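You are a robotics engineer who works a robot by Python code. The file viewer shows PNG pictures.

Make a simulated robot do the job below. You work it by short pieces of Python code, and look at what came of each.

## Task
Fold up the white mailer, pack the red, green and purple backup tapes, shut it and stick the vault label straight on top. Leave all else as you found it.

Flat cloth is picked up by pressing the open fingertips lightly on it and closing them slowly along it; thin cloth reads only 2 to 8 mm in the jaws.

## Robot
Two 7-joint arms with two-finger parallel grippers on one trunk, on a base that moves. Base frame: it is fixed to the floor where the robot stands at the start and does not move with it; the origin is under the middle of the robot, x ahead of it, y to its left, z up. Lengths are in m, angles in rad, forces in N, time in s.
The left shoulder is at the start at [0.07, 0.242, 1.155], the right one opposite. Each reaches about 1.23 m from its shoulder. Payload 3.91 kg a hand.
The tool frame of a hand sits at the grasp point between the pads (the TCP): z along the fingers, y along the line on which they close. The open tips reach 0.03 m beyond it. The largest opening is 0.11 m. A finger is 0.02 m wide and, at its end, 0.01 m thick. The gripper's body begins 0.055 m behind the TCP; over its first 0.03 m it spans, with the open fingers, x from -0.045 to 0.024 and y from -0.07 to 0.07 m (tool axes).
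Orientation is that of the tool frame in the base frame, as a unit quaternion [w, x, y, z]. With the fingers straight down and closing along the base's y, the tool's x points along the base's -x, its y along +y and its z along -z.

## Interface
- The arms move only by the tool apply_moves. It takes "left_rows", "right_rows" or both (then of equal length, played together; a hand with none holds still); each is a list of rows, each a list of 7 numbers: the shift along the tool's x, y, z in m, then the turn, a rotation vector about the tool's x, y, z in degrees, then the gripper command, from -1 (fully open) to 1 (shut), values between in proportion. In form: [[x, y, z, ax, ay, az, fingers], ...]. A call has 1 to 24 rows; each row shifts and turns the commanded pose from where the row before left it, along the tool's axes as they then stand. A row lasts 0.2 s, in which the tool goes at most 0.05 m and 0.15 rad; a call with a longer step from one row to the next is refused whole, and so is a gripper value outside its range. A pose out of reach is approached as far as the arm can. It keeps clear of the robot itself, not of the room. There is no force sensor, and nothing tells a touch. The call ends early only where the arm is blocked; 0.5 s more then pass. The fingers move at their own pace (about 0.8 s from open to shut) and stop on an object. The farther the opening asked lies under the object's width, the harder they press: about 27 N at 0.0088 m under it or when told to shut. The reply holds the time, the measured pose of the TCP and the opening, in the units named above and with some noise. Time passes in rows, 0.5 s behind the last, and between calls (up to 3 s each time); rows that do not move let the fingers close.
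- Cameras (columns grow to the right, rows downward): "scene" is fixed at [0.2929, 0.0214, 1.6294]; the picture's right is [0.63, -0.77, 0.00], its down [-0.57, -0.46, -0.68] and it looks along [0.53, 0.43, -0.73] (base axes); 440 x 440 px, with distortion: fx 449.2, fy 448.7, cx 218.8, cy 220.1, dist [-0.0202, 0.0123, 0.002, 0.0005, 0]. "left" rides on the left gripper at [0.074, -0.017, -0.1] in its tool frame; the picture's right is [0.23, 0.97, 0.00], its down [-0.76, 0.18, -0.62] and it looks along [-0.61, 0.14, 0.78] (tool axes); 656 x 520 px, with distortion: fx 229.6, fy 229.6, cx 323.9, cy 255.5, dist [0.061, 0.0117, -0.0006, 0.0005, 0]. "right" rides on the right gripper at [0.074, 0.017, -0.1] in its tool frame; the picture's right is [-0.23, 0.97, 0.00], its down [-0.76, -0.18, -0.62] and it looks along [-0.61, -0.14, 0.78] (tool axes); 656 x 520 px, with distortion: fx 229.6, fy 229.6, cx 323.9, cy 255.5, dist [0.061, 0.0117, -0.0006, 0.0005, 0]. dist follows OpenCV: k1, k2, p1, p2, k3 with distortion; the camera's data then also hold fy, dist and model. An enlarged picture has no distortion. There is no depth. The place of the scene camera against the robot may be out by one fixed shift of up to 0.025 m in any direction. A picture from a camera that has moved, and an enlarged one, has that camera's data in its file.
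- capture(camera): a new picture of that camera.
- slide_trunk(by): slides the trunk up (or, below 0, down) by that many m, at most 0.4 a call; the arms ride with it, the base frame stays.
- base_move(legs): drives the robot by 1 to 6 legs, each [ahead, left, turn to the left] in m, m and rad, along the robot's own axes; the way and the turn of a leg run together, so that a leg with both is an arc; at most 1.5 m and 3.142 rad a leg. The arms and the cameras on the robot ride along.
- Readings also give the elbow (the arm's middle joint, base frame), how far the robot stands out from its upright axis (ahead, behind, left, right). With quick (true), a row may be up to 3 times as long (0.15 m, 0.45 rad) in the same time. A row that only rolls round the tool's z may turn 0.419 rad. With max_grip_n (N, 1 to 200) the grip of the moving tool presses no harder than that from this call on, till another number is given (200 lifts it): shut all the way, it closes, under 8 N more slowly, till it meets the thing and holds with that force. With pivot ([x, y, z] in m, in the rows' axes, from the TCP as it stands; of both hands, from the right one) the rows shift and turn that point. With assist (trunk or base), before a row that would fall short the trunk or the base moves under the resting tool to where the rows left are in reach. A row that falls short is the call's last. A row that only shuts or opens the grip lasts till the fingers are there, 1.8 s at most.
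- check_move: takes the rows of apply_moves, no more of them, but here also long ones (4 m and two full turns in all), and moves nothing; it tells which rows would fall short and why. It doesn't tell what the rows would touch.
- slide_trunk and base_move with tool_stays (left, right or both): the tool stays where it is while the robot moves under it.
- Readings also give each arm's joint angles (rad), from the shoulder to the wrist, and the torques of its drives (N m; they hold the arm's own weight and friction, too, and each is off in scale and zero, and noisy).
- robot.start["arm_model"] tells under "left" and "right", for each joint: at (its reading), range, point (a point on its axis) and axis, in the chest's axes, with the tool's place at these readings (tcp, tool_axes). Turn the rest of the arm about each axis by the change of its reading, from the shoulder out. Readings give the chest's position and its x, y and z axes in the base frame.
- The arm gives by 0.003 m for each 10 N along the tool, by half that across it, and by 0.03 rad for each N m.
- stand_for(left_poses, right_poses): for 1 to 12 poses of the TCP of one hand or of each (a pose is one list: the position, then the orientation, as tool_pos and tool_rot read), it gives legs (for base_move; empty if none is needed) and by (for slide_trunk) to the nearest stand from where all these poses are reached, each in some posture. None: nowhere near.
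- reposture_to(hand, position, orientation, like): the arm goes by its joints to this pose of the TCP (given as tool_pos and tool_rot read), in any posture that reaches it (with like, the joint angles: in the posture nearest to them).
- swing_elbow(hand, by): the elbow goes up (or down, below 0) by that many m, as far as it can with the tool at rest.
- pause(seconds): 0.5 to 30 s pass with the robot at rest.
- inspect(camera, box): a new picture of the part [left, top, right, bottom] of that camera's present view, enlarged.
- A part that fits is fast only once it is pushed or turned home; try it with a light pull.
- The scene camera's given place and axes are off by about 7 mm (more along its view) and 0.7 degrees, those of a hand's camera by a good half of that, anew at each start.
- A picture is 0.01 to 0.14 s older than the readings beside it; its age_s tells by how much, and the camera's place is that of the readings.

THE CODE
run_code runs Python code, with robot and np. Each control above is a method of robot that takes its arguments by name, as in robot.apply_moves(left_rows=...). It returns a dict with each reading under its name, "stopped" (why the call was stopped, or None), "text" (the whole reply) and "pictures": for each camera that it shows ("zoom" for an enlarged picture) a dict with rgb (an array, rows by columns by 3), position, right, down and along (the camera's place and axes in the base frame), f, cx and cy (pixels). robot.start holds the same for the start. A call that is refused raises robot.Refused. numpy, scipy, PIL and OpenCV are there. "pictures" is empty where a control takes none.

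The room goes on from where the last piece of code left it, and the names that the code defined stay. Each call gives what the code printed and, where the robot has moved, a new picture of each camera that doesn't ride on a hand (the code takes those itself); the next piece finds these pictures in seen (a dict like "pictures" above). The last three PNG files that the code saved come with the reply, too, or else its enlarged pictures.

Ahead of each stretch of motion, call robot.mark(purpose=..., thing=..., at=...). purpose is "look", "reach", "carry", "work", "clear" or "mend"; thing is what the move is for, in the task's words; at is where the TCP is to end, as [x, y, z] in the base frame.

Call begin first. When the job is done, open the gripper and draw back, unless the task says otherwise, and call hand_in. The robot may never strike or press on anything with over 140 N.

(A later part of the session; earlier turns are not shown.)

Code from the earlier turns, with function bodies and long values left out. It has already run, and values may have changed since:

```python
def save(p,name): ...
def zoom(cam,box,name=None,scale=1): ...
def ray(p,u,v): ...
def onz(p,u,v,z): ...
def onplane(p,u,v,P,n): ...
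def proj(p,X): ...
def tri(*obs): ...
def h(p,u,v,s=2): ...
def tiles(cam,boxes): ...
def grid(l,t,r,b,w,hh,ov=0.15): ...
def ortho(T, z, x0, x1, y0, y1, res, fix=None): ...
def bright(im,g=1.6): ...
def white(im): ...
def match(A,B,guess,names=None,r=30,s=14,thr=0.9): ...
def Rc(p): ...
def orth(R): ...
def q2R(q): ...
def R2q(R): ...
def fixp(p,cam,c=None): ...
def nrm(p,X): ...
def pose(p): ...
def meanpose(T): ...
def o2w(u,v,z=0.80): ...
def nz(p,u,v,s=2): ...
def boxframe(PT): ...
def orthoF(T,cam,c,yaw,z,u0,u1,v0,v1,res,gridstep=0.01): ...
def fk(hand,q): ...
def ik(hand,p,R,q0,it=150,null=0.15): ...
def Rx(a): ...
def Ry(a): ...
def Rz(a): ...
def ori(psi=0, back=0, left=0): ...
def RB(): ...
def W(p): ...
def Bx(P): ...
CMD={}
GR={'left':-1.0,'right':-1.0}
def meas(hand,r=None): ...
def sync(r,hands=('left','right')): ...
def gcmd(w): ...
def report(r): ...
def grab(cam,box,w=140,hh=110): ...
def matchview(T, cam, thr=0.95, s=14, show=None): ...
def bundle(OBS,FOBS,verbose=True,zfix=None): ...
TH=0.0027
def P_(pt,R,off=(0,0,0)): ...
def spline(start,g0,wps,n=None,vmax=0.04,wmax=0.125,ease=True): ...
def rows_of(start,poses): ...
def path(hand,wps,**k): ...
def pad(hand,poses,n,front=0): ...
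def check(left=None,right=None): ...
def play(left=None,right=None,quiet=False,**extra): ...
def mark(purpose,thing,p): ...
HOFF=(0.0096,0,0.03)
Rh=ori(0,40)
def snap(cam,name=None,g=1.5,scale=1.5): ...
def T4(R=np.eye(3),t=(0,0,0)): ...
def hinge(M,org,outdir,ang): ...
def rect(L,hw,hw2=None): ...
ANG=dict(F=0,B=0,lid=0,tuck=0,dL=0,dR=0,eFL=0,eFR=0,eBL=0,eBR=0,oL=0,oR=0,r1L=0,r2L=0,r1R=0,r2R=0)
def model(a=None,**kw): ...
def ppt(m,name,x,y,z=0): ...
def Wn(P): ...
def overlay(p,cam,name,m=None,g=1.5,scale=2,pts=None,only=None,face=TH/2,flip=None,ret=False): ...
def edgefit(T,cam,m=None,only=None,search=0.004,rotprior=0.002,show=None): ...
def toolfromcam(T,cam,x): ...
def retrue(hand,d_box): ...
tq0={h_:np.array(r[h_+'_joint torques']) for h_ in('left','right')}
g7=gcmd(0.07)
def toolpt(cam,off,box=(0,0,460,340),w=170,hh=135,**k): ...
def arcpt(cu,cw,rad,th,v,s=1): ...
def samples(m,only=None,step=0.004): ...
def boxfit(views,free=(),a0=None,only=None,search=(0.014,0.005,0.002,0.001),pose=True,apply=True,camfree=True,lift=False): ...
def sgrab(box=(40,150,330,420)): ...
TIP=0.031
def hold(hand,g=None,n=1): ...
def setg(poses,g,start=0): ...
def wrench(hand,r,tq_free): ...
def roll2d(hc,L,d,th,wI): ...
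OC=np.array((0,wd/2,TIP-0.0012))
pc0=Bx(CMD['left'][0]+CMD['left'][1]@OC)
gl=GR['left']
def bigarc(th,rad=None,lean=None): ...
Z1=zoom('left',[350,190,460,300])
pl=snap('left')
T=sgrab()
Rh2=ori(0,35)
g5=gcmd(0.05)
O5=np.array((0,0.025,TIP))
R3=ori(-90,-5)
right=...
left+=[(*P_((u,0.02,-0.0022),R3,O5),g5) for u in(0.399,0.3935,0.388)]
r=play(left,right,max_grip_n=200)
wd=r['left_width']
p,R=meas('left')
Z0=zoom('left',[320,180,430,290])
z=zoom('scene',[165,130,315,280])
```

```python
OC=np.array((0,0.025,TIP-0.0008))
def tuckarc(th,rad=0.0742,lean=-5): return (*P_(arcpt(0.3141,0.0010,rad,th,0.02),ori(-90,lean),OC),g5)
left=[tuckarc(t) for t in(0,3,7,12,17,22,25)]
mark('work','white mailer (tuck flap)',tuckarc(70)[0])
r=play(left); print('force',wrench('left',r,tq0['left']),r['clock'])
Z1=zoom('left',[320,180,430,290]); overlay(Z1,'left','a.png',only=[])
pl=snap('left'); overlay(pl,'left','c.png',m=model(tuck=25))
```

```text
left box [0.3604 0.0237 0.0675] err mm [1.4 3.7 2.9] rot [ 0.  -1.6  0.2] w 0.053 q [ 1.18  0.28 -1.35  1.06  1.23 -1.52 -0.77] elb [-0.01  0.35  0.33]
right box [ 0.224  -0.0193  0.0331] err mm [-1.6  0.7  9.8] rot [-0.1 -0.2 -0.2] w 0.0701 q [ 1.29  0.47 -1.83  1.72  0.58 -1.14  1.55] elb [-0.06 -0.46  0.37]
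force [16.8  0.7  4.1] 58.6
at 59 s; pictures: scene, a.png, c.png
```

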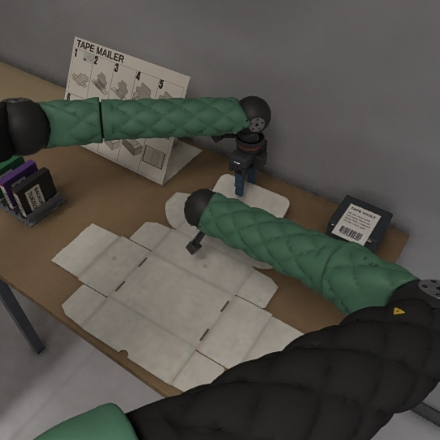

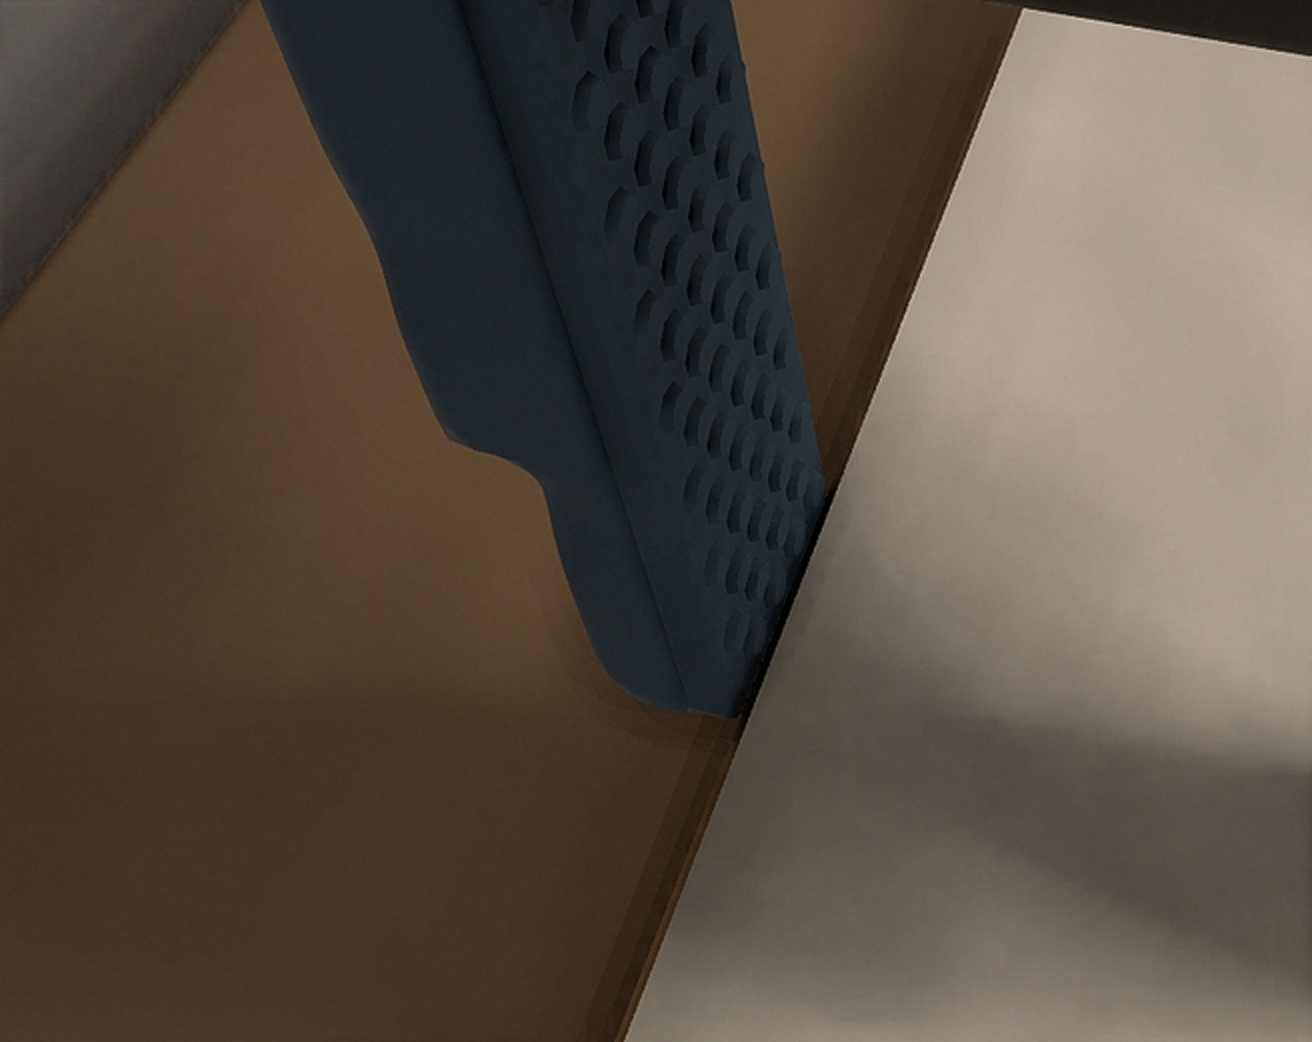

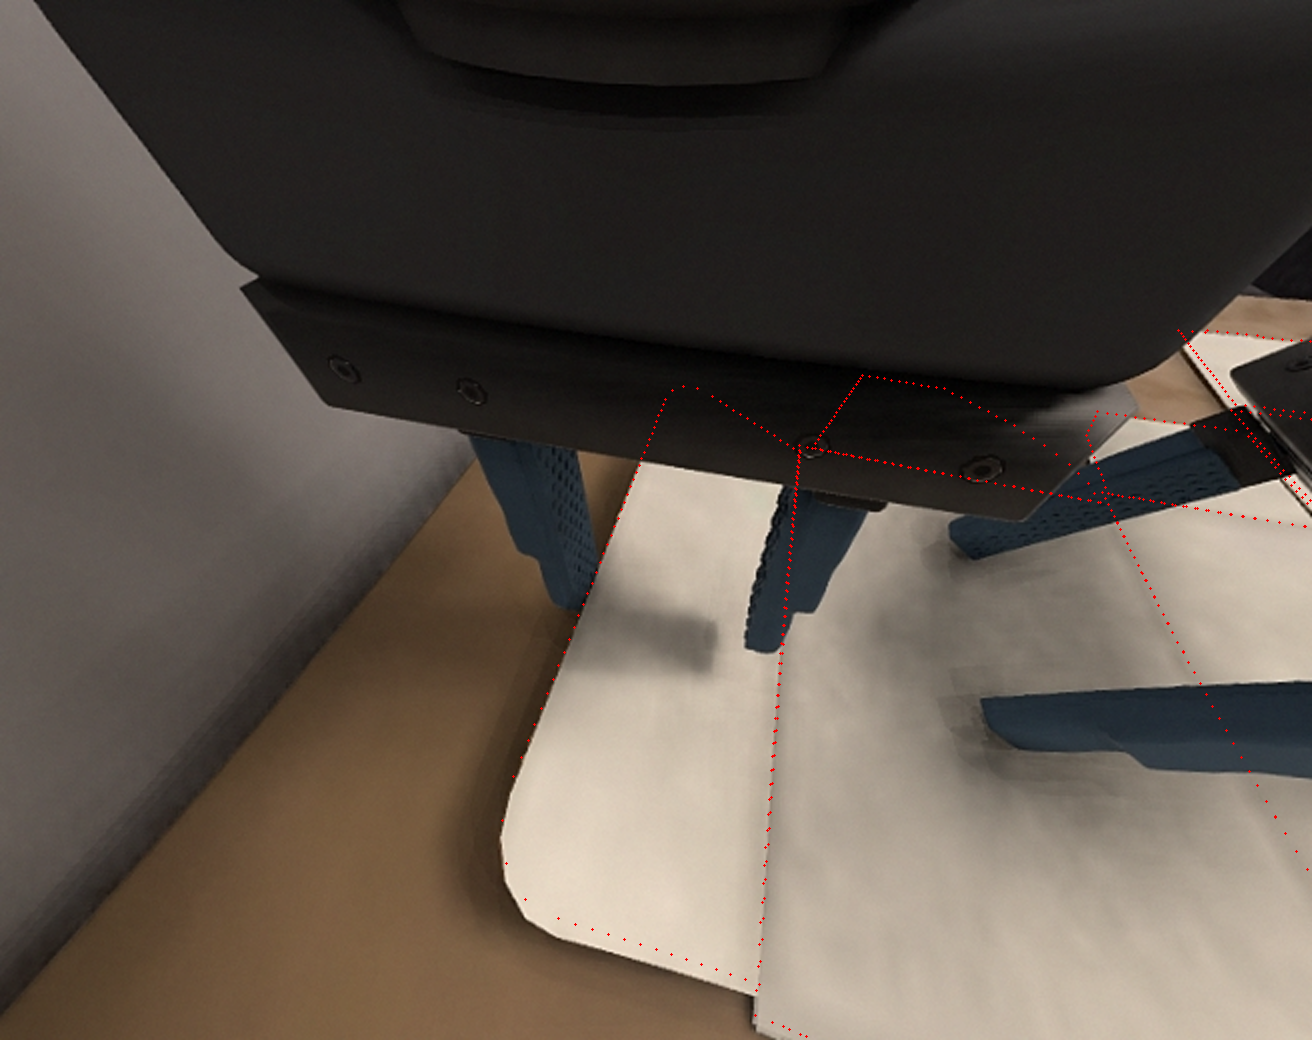

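```python
left=[tuckarc(t) for t in(28,34,41,48,55,62,67,70)]
r=play(left); print('force',wrench('left',r,tq0['left']),r['clock'])
Z1=zoom('left',[300,160,430,290]); overlay(Z1,'left','a.png',only=[])
pl=snap('left'); overlay(pl,'left','c.png',m=model(tuck=70))
```

```text
left box [0.3187 0.0225 0.1078] err mm [1.5 2.5 4.8] rot [-0.1 -1.3  0.3] w 0.0514 q [ 1.18  0.35 -1.33  1.25  1.24 -1.58 -0.67] elb [-0.02  0.39  0.33]
right box [ 0.224  -0.0192  0.0331] err mm [-1.6  0.8  9.8] rot [-0.1 -0.2 -0.2] w 0.0701 q [ 1.29  0.47 -1.83  1.71  0.58 -1.14  1.55] elb [-0.06 -0.46  0.37]
force [ 8.8  1.4 12.4] 60.6
at 61 s; pictures: scene, a.png, c.png
```

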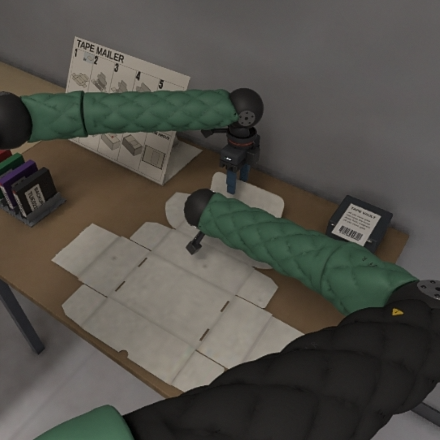

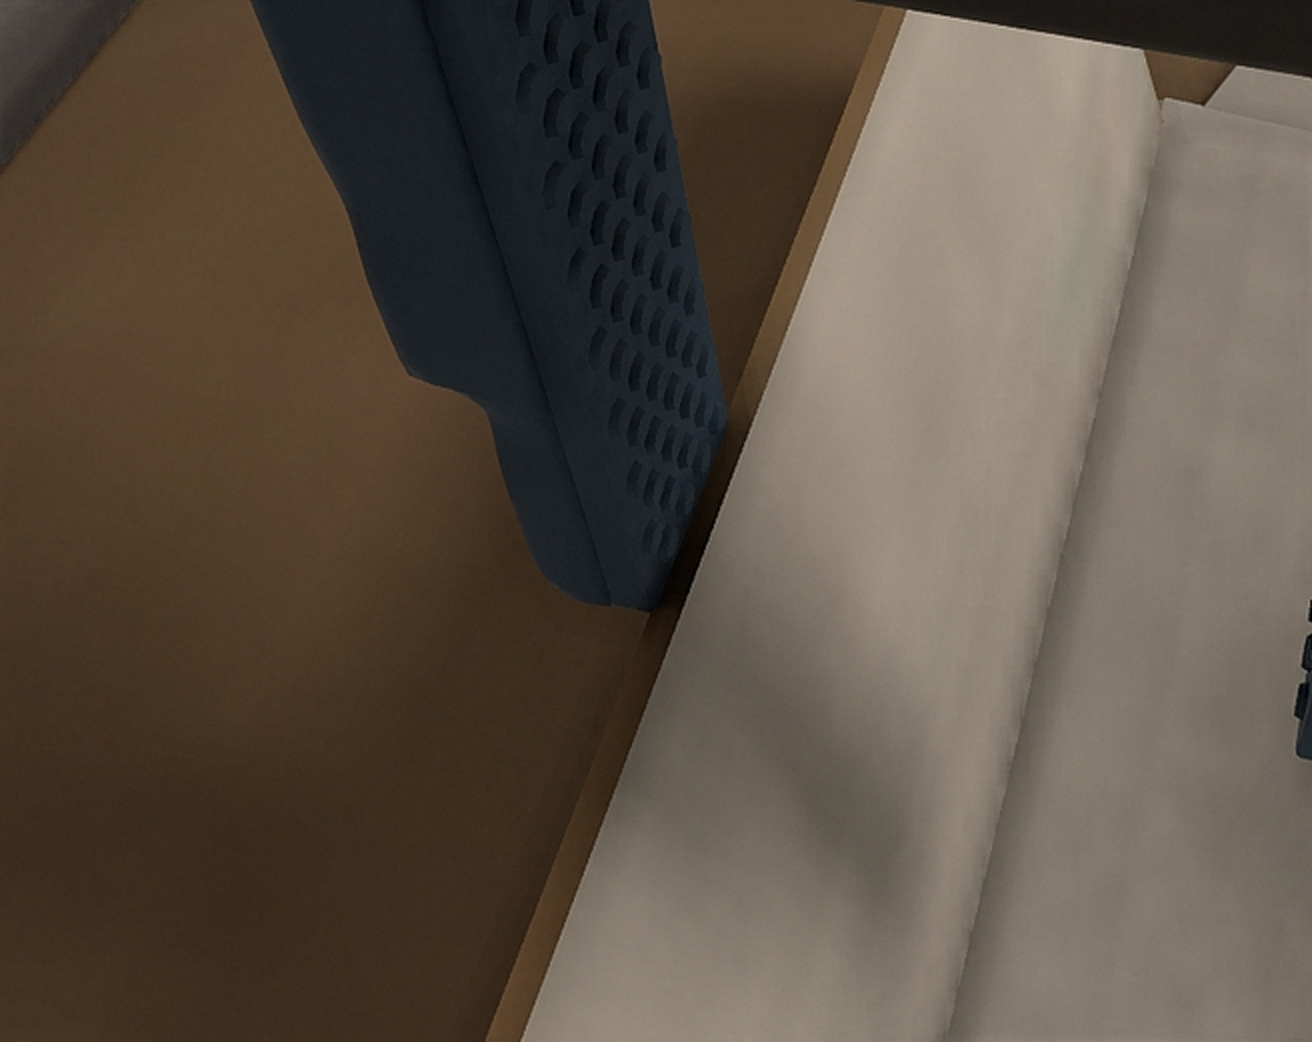

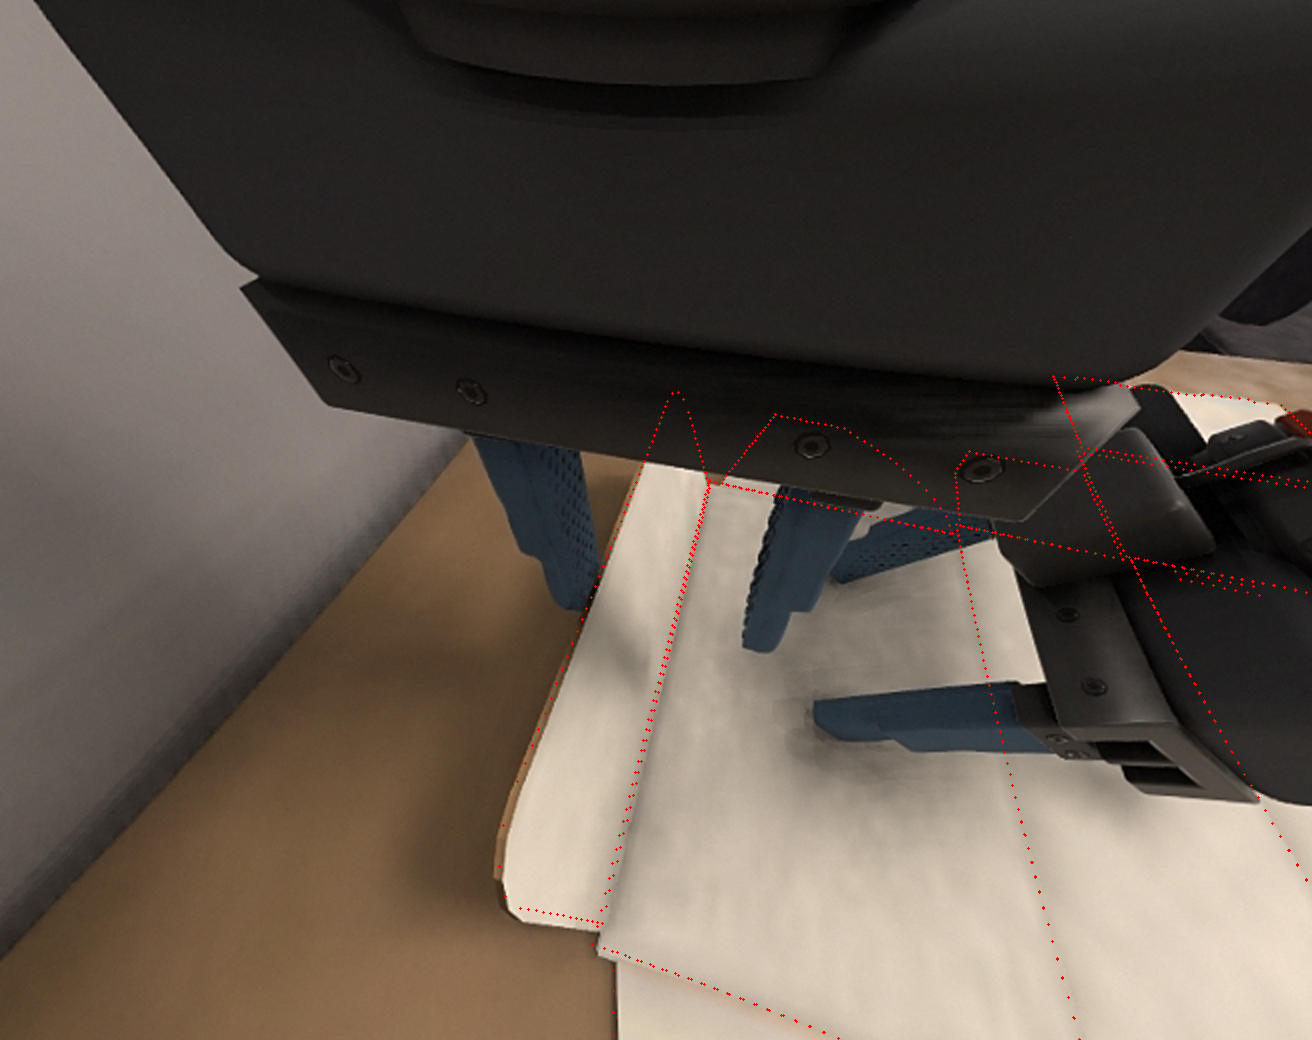

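```python
left=[tuckarc(70,0.083),(*P_((0.342,0.02,0.086),ori(-90,-7),(0,0,TIP)),-1)]
left[0]=(left[0][0],left[0][1],g5)
mark('reach','white mailer (tuck flap)',left[-1][0])
r=play(left); tq0['left']=np.array(r['left_joint torques'])
pl=snap('left'); 
TL5=grab('left',(200,0,520,300),170,135); T=sgrab((40,150,330,330))
for t0 in(30,45,60): boxfit([('left',TL5)],free=('tuck',),a0=dict(ANG,tuck=t0),only=['tuck'],pose=False,apply=False,search=(0.012,0.005,0.002))
overlay(pl,'left','c.png',m=model(tuck=45))
z=zoom('scene',[185,130,315,260]); overlay(z,'scene','b.png',m=model(tuck=45))
```

```text
left box [0.3444 0.0212 0.1153] err mm [-1.3  1.2 -1.5] rot [ 0.1 -0.2 -0.1] w 0.1102 q [ 1.21  0.3  -1.32  1.13  1.28 -1.62 -0.75] elb [-0.01  0.37  0.34]
right box [ 0.2238 -0.0186  0.0332] err mm [-1.9  1.4  9.9] rot [ 0.2 -0.3 -0.2] w 0.0701 q [ 1.29  0.47 -1.83  1.71  0.58 -1.14  1.55] elb [-0.06 -0.46  0.37]
shift mm [-0.  0.] yaw 0.0 {'tuck': np.float64(31.8)} cams [ 0.2 -3.2  1.2] med 0.24 {'tuck': 75}
shift mm [-0.  0.] yaw 0.0 {'tuck': np.float64(-9.1)} cams [ 0.2 -4.  -0.1] med 0.47 {'tuck': 66}
shift mm [-0.  0.] yaw 0.0 {'tuck': np.float64(31.8)} cams [ 0.2 -3.2  1.2] med 0.24 {'tuck': 75}
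at 62 s; pictures: scene, c.png, b.png
```

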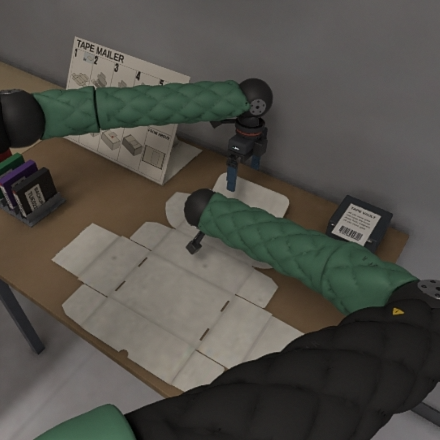

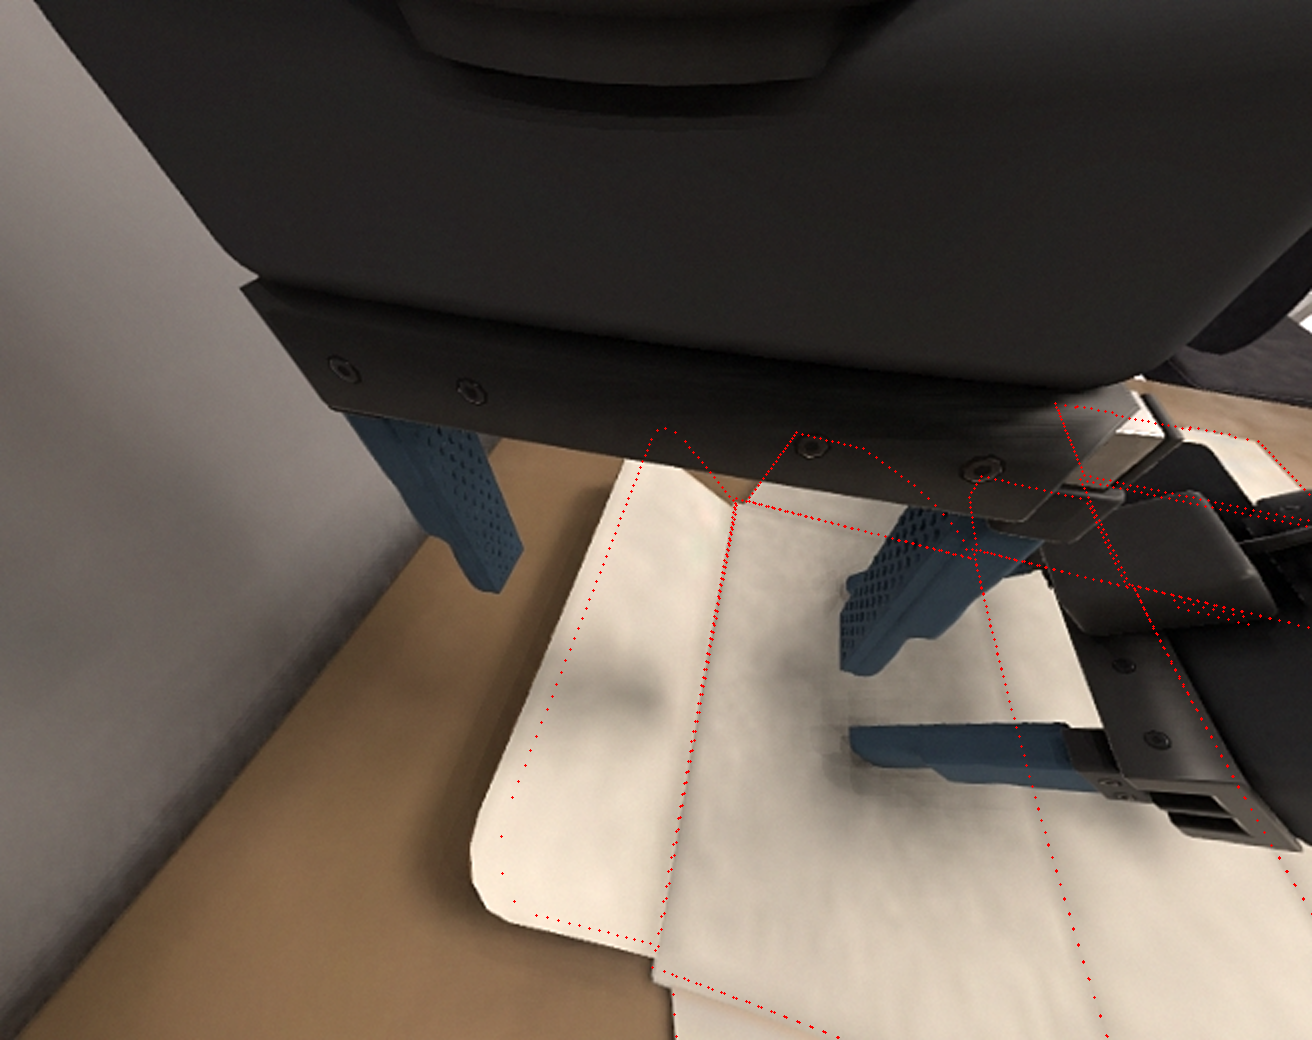

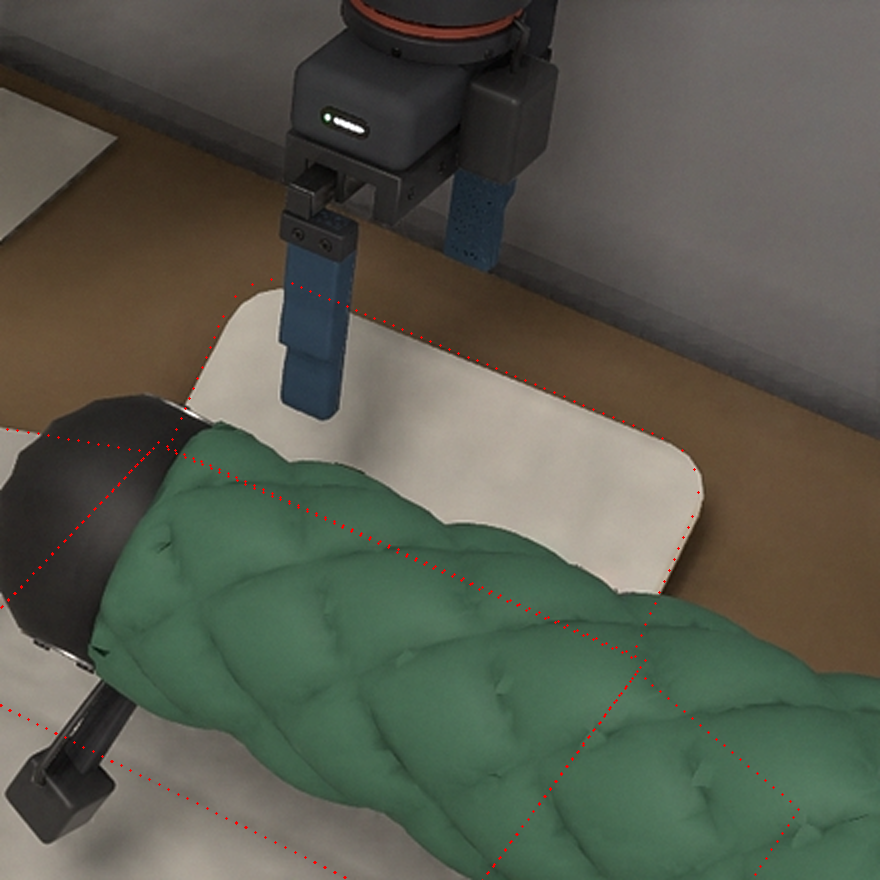

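```python
ANG.update(tuck=32)
def fpose(cu,th,rad,v,lean,yoff,z,g): return (*P_(arcpt(cu,TH/2,rad,th,v),ori(-90,lean),(0,yoff,z)),g)
g6=gcmd(0.06); g3=gcmd(0.03)
left=setg(path('left',[(*P_((0.394,0.02,0.062),ori(-90,-9),(0,0.03,TIP)),g6),(*P_((0.389,0.02,0.026),ori(-90,-10),(0,0.03,TIP)),g6)],vmax=0.02),g6)
left[0]=(left[0][0],left[0][1],-1)
left+=[fpose(0.3141,th,0.0815,0.02,-10-5*(th-32)/40,0.03,0.012,g6) for th in(33,42,52,62,72)]
left+=[fpose(0.3141,th,0.062,0.02,-15,y,TIP,g3) for th,y in((82,0.022),(93,0.015),(103,0.015),(110,0.015))]
left=left[:-4]+[(p,R,g3) for p,R,g in left[-4:]]
for p,R,g in left: print(Bx(p),round((1-g)*0.055,3))
check(left)
```

```text
[0.3581 0.02   0.1108] 0.11
[0.3692 0.02   0.0952] 0.06
[0.3678 0.02   0.0742] 0.06
[0.3648 0.02   0.0617] 0.06
[0.355  0.02   0.0628] 0.06
[0.3476 0.02   0.0735] 0.06
[0.3376 0.02   0.0838] 0.06
[0.3261 0.02   0.0921] 0.06
[0.3134 0.02   0.0982] 0.06
[0.3095 0.02   0.0984] 0.03
[0.3044 0.02   0.0971] 0.03
[0.2937 0.02   0.0956] 0.03
[0.2864 0.02   0.0934] 0.03
every row is in reach
at 62 s; pictures: scene
```

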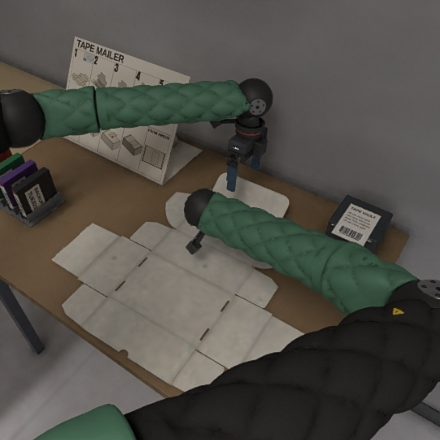

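```python
back=[fpose(0.3141,th,0.058,0.02,-15,0,TIP,g) for th,g in((100,g3),(87,g6),(75,g6),(70,g6))]
mark('work','white mailer (tuck flap)',back[-1][0])
r=play(left+[left[-1]]+back)
pl=snap('left'); 
TL5=grab('left',(200,0,520,300),170,135)
for t0 in(55,65,75): boxfit([('left',TL5)],free=('tuck',),a0=dict(ANG,tuck=t0),only=['tuck'],pose=False,apply=False,search=(0.008,0.004,0.002))
overlay(pl,'left','c.png',m=model(tuck=70))
```

```text
left box [0.3418 0.0222 0.0867] err mm [-0.1  2.2  0.9] rot [-0.  -0.1  0.1] w 0.0599 q [ 1.19  0.25 -1.31  1.    1.35 -1.68 -0.81] elb [-0.01  0.34  0.33]
right box [ 0.2238 -0.0186  0.0332] err mm [-1.9  1.4  9.9] rot [ 0.2 -0.3 -0.2] w 0.0701 q [ 1.29  0.47 -1.83  1.71  0.58 -1.14  1.55] elb [-0.06 -0.46  0.37]
shift mm [-0.  0.] yaw 0.0 {'tuck': np.float64(55.1)} cams [ 0. -4. -0.] med 0.16 {'tuck': 49}
shift mm [0. 0.] yaw 0.0 {'tuck': np.float64(65.0)} cams [ 0. -0.  0.] med 0.0 {}
shift mm [-0. -0.] yaw -0.0 {'tuck': np.float64(79.8)} cams [-0.   0.1 -0. ] med 0.06 {'tuck': 7}
at 66 s; pictures: scene, c.png
```

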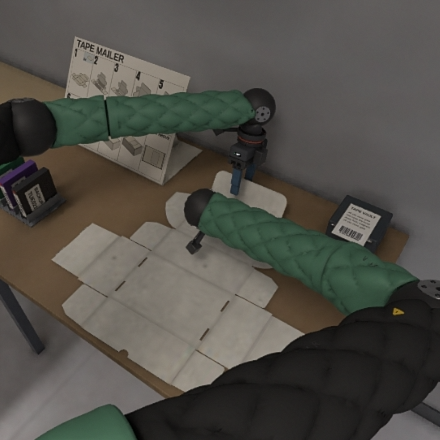

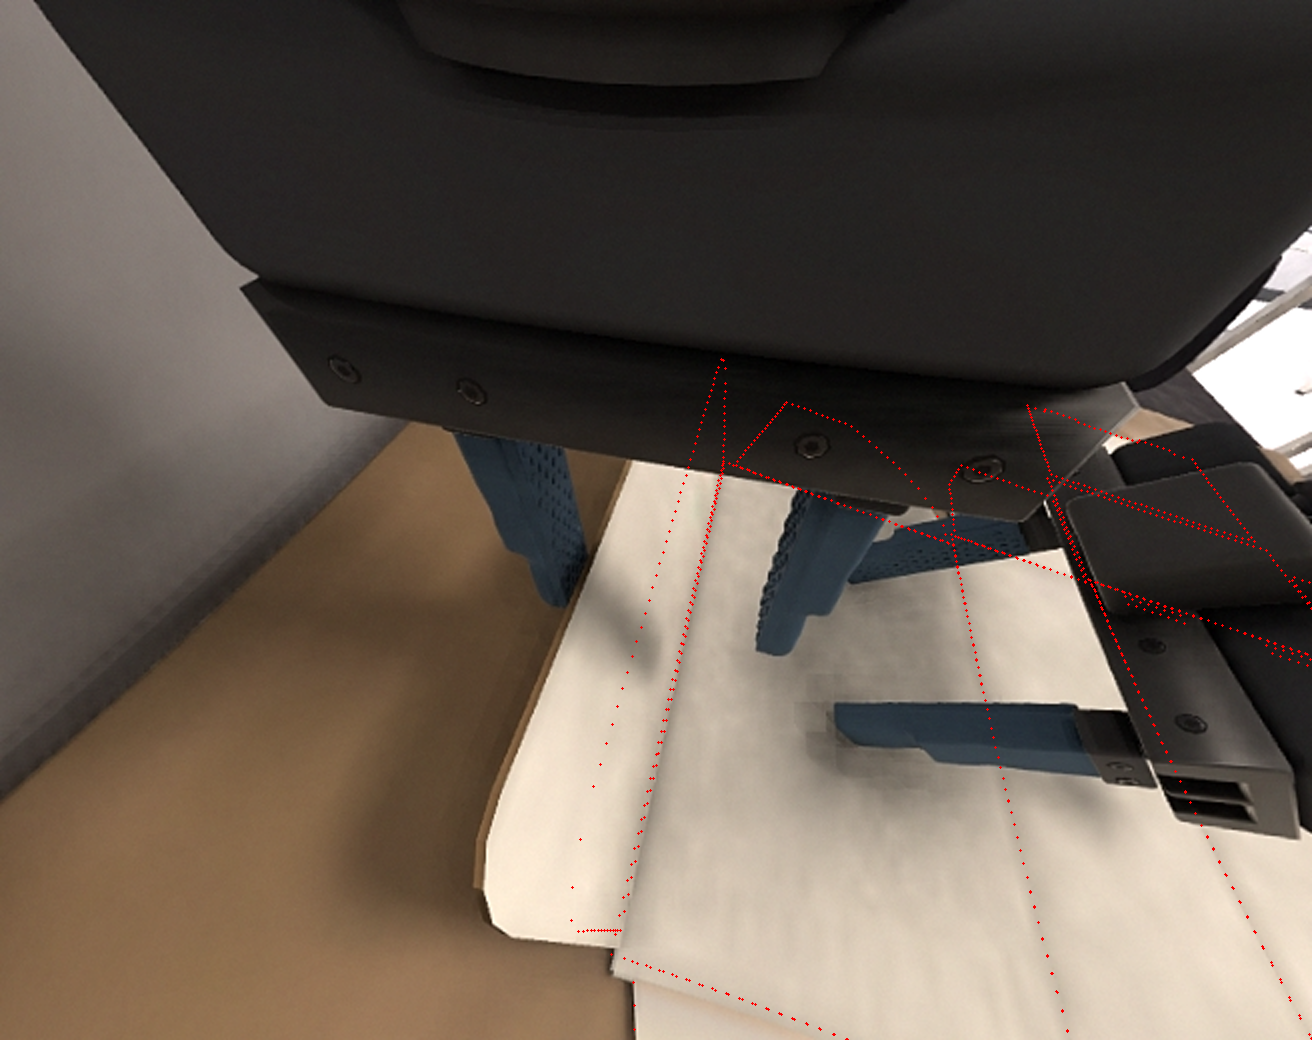

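```python
ANG.update(tuck=55)
fw=[fpose(0.3141,th,0.060,0.02,-15,y,TIP,g3) for th,y in((72,0.008),(85,0.015),(98,0.015),(107,0.015),(110,0.015))]
r=play(fw,quiet=True); print(r['clock'],np.array(r['left_joint torques']))
pa=snap('left'); overlay(pa,'left','a.png',m=model(tuck=110))
r=robot.pause(seconds=5); print(r['clock'],np.array(r['left_joint torques']))
r=play(back); print(r['clock'],np.array(r['left_joint torques']))
pl=snap('left'); 
TL5=grab('left',(200,0,520,300),170,135)
for t0 in(55,70,85): boxfit([('left',TL5)],free=('tuck',),a0=dict(ANG,tuck=t0),only=['tuck'],pose=False,apply=False,search=(0.008,0.004,0.002))
overlay(pl,'left','c.png',m=model(tuck=55))
```

```text
67.3 [55.15  2.51 11.95  7.87  1.14 -1.32 -0.39]
72.3 [55.85  2.89 11.74  8.32  1.02 -1.1  -0.34]
left box [0.341  0.0229 0.0849] err mm [-0.9  2.9 -0.9] rot [ 0.1 -0.1  0. ] w 0.0602 q [ 1.19  0.25 -1.31  1.    1.35 -1.68 -0.81] elb [-0.01  0.34  0.33]
right box [ 0.2239 -0.0185  0.0332] err mm [-1.8  1.5  9.9] rot [ 0.2 -0.3 -0.2] w 0.0701 q [ 1.29  0.47 -1.83  1.71  0.58 -1.14  1.55] elb [-0.06 -0.46  0.37]
73.5 [59.97  3.33 10.36  7.18  0.47 -0.7  -0.29]
shift mm [-0. -0.] yaw -0.0 {'tuck': np.float64(68.2)} cams [ 4.  0. -0.] med 0.08 {'tuck': 13}
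shift mm [-0.  0.] yaw 0.0 {'tuck': np.float64(63.9)} cams [ 0.1 -1.9 -0. ] med 0.15 {'tuck': 48}
shift mm [-0. -0.] yaw -0.0 {'tuck': np.float64(80.5)} cams [ 0.  0. -0.] med 0.02 {'tuck': 4}
at 73 s; pictures: scene, a.png, c.png
```

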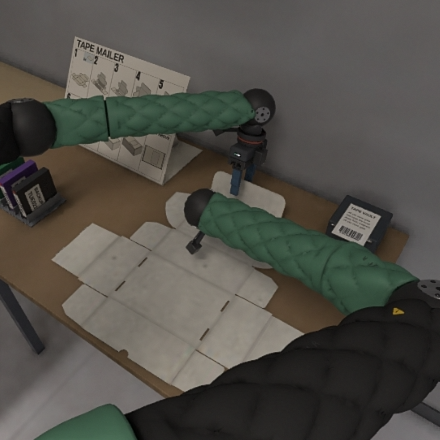

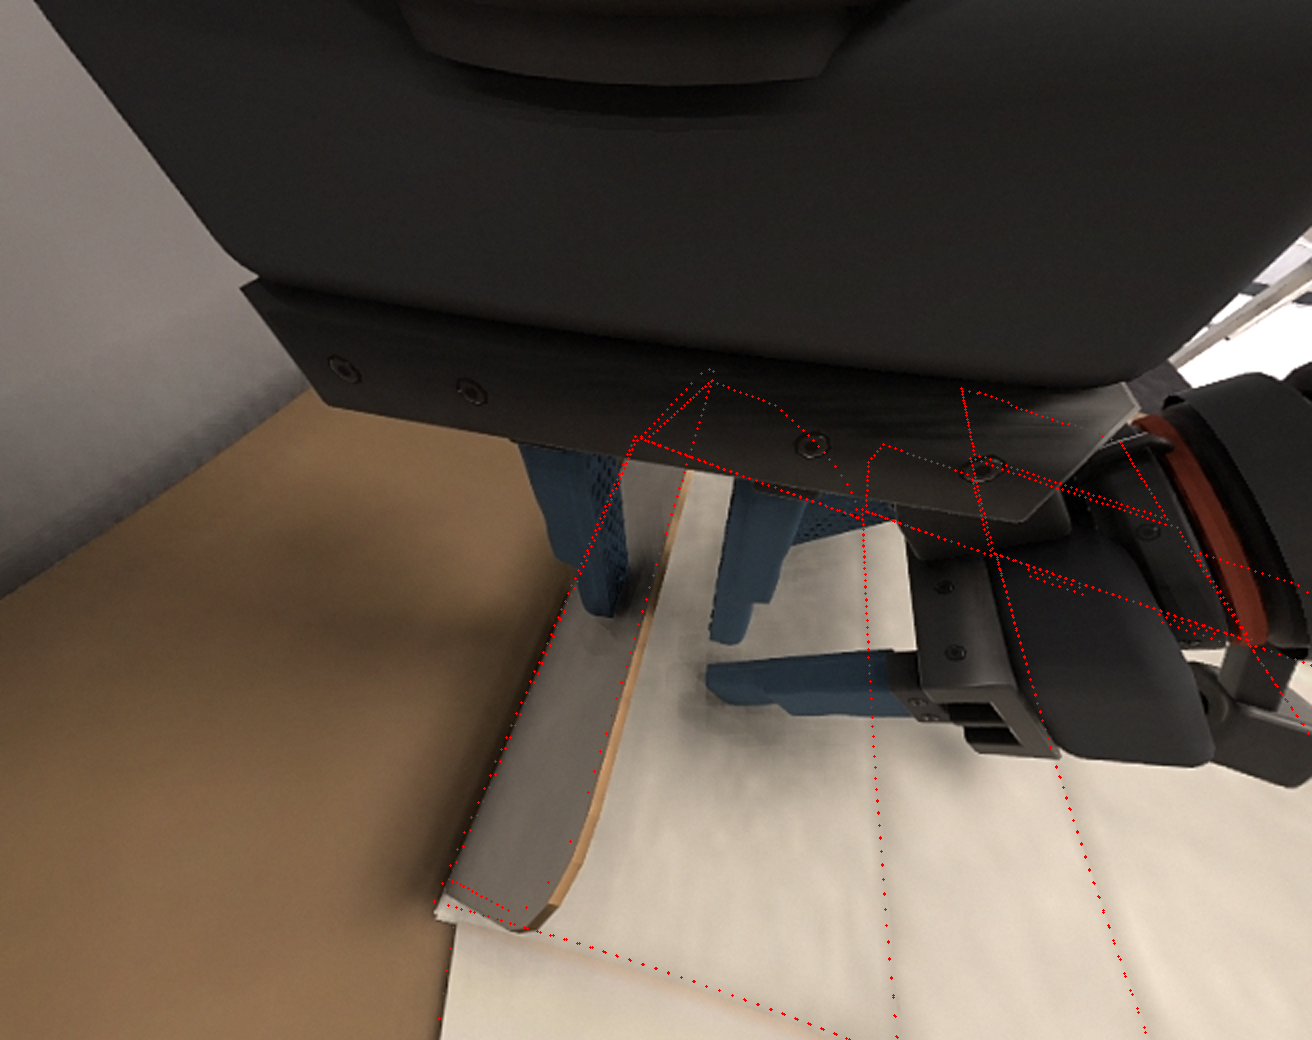

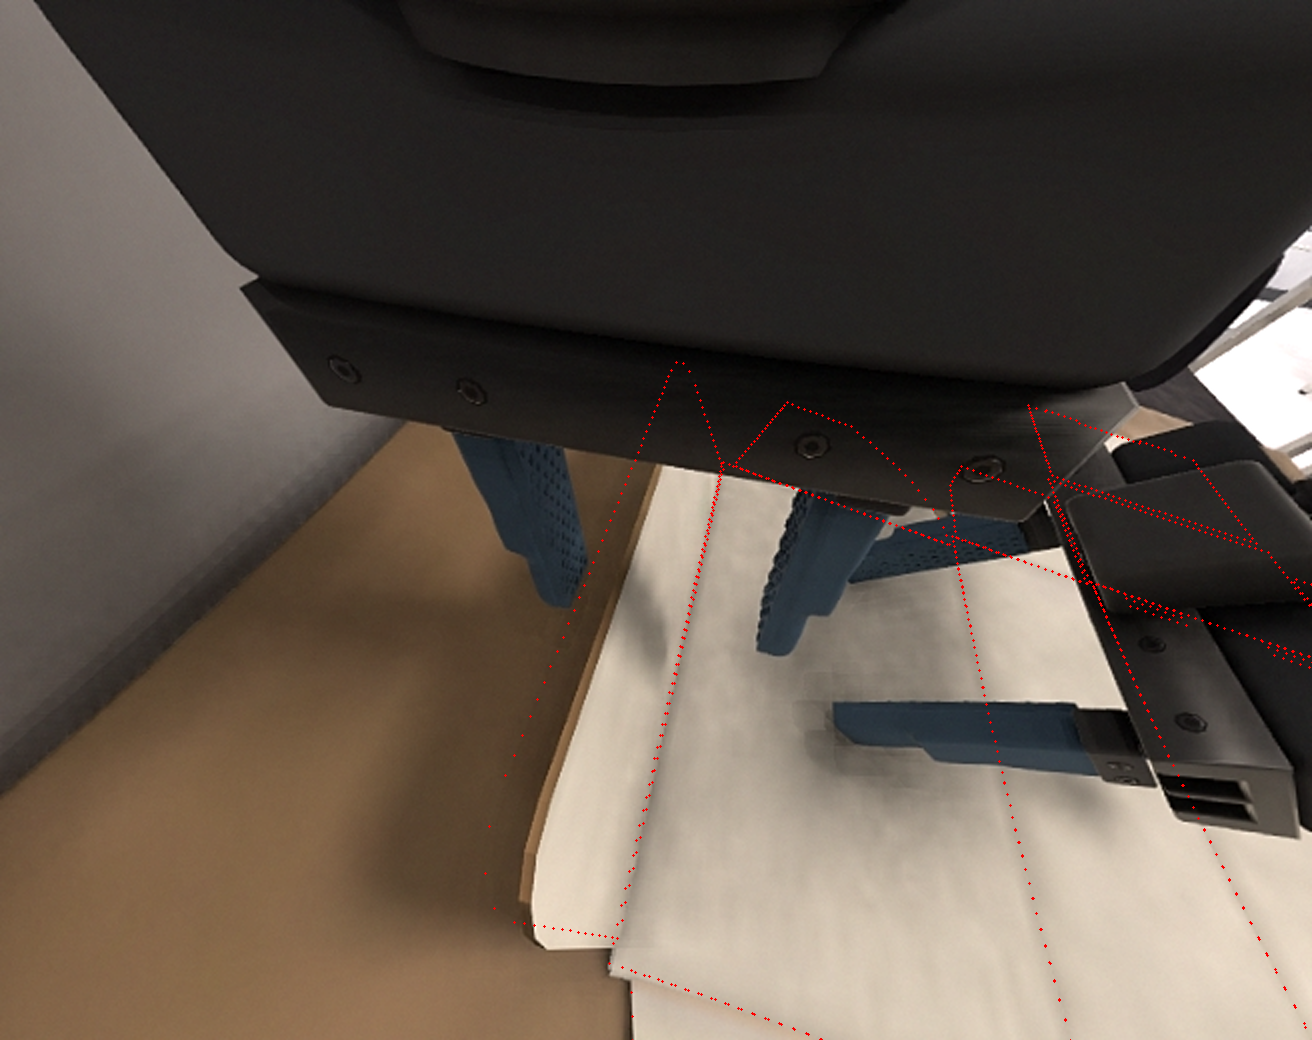

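```python
ANG.update(tuck=64)
def tuckpinch(beta,rho,lean,g=1): return (*P_(arcpt(0.0762,TH/2,rho,beta,0.02),ori(-90,lean),(0,0,TIP+0.058)),g)
right=path('right',[(*P_((0.225,-0.022,0.02),Rh2,HOFF),g7),(*P_((-0.03,-0.055,0.022),Rh,HOFF),g7),(*P_((-0.043,-0.057,TH-0.008),Rh,HOFF),g7)],vmax=0.04)
left=[tuckpinch(0,0.2379,-16,g6)]+[tuckpinch(0,0.2379,-17,1)]*(len(right)-1)
mark('reach','white mailer (base and tuck flap)',right[-1][0])
r=play(left,right); print(r['left_joint torques'])
sw=[]
for b in(2,6,12,20,28,36,45,54,63,72,81,90,99,107,113,117,118):
    sw.append(tuckpinch(b,0.2379-0.0035*b/118-0.001*min(1,b/10),-17+(62*b/118)))
ret=[tuckpinch(b,rho,ln) for b,rho,ln in((116,0.2335,44.5),(110,0.2338,42),(102,0.2342,39),(93,0.2348,36),(84,0.2354,32),(75,0.236,28),(66,0.2364,24),(58,0.2368,20),(51,0.237,17),(47,0.237,16))]
check(sw); 
print(np.round([np.linalg.norm(b[0]-a[0]) for a,b in zip(sw+ret,(sw+ret)[1:])],3))
T=sgrab(); boxfit([('scene',T)],only=['F','iL','oL','eFL','eFR','eBL','eBR','dL','dR','iR','oR'],search=(0.004,0.002,0.001))
overlay(snap('left'),'left','a.png',m=model(tuck=73))
```

```text
left box [0.3391 0.0213 0.086 ] err mm [-1.   1.3 -0.5] rot [ 0.  -0.1  0.2] w 0.0018 q [ 1.2   0.25 -1.33  0.99  1.38 -1.7  -0.82] elb [-0.    0.34  0.33]
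right box [-0.053  -0.0571  0.0332] err mm [ 1.9 -0.1  9.3] rot [ 0.1 -1.4  0.1] w 0.0699 q [ 1.16  0.62 -1.98  2.27  0.16 -1.52  1.87] elb [-0.12 -0.53  0.32]
[59.51, 2.4, 9.7, 6.99, 0.49, -0.84, -0.35]
left hand would fall short: row 15, 16, 17 (row 15: joint 4 at its end (1 is at the shoulder); short by 0.005 m and 0.0 rad; the last pose is in reach with the trunk moved by 0.05 m; with assist the robot looks for a place from which the rows are in reach)
[0.018 0.027 0.036 0.037 0.037 0.042 0.042 0.042 0.043 0.043 0.043 0.043
 0.039 0.029 0.019 0.005 0.009 0.028 0.037 0.041 0.042 0.042 0.042 0.037
 0.032 0.017]
shift mm [-0.3  1.2] yaw 0.09 {} cams [ 0. -0. -0.] med 0.26 {'F': 41, 'dL': 57, 'dR': 57, 'eBL': 52, 'eBR': 52, 'eFL': 52, 'eFR': 27, 'iL': 75, 'iR': 23, 'oL': 45, 'oR': 22}
at 76 s; pictures: scene, a.png
```

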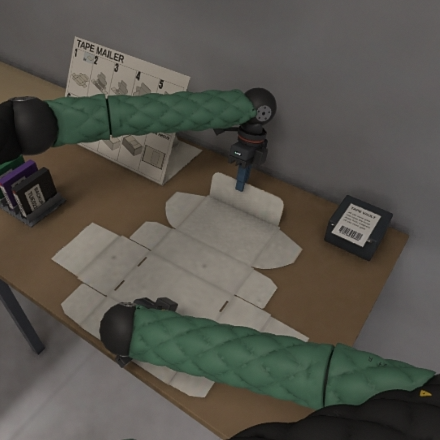

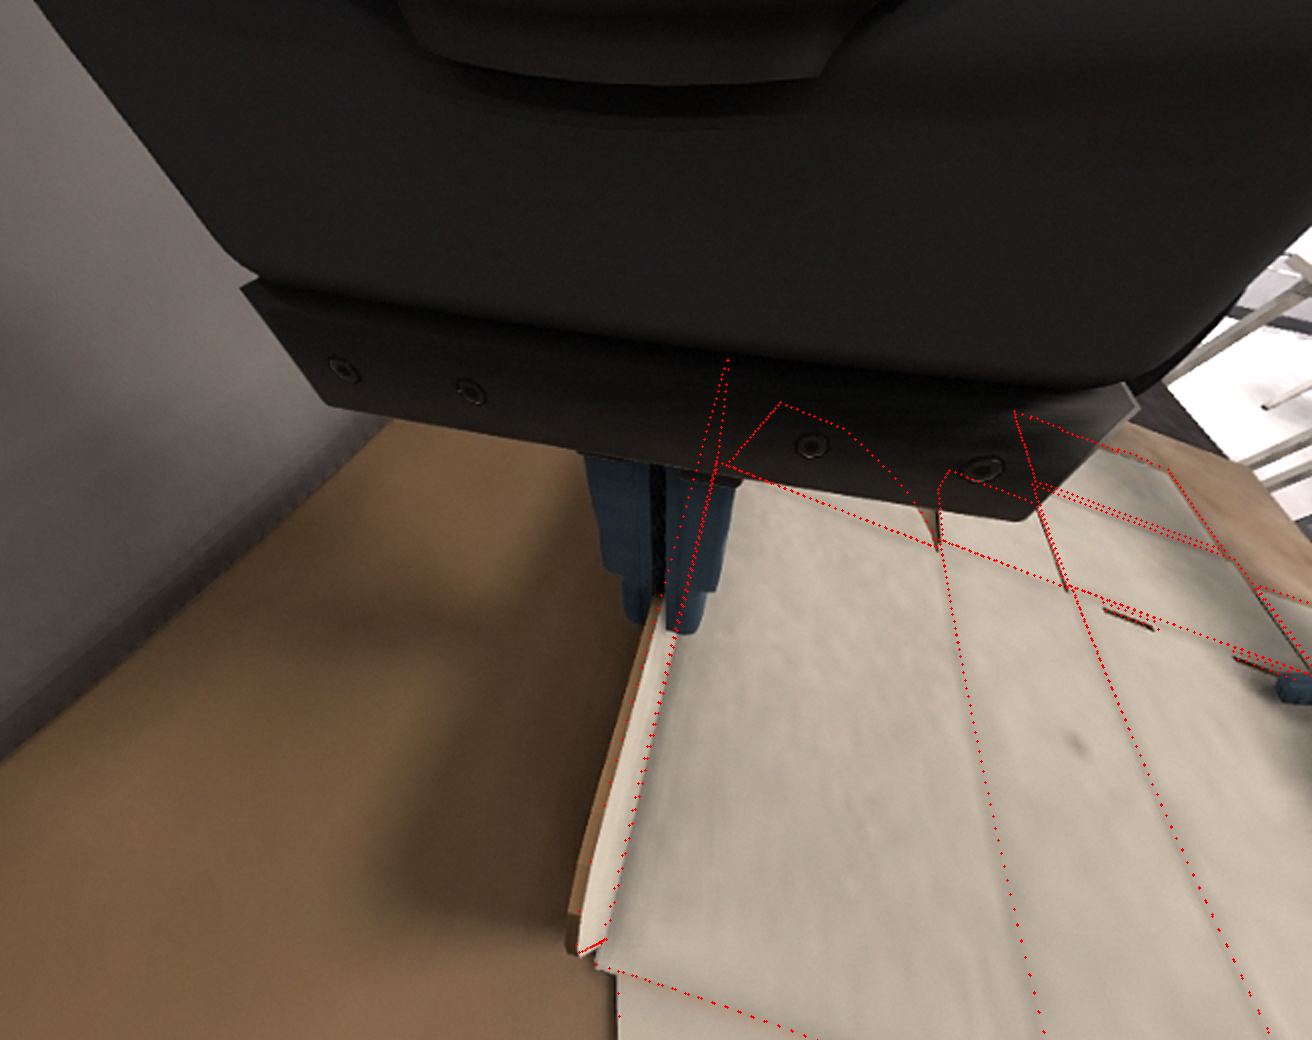

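```python
sw=[tuckpinch(b,0.2379-0.003*b/112-0.001*min(1,b/10),-17+(55*b/112)) for b in(2,6,12,20,28,36,45,54,63,72,81,90,98,105,110,112)]
ret=[tuckpinch(b,rho,ln) for b,rho,ln in((110,0.234,37.5),(105,0.2342,36),(98,0.2345,34),(90,0.235,31),(81,0.2355,28),(72,0.236,25),(63,0.2364,21),(55,0.2368,17),(49,0.237,14),(46,0.237,13))]
check(sw)
mark('work','white mailer (back wall and lid)',sw[-1][0])
r=play(sw); print(r['left_joint torques'])
ps=snap('scene'); overlay(ps,'scene','a.png',m=model(B=100,lid=19,tuck=9),scale=2.5)
overlay(snap('right'),'right','b.png',m=model(B=100,lid=19,tuck=9))
```

```text
every row is in reach
left box [-0.07    0.0205  0.2919] err mm [-3.8  0.5  3.5] rot [-0.2 -0.9  0.1] w 0.0019 q [ 1.42  0.56 -1.64  2.51  0.73 -1.85  0.33] elb [-0.02  0.49  0.44]
right box [-0.0553 -0.055   0.0333] err mm [-0.7  3.1  9.4] rot [-0.  -1.3  0.4] w 0.0699 q [ 1.16  0.62 -1.98  2.27  0.16 -1.52  1.87] elb [-0.12 -0.53  0.32]
[36.58, 7.87, 6.43, 3.2, 1.18, -1.99, -0.5]
at 79 s; pictures: scene, a.png, b.png
```

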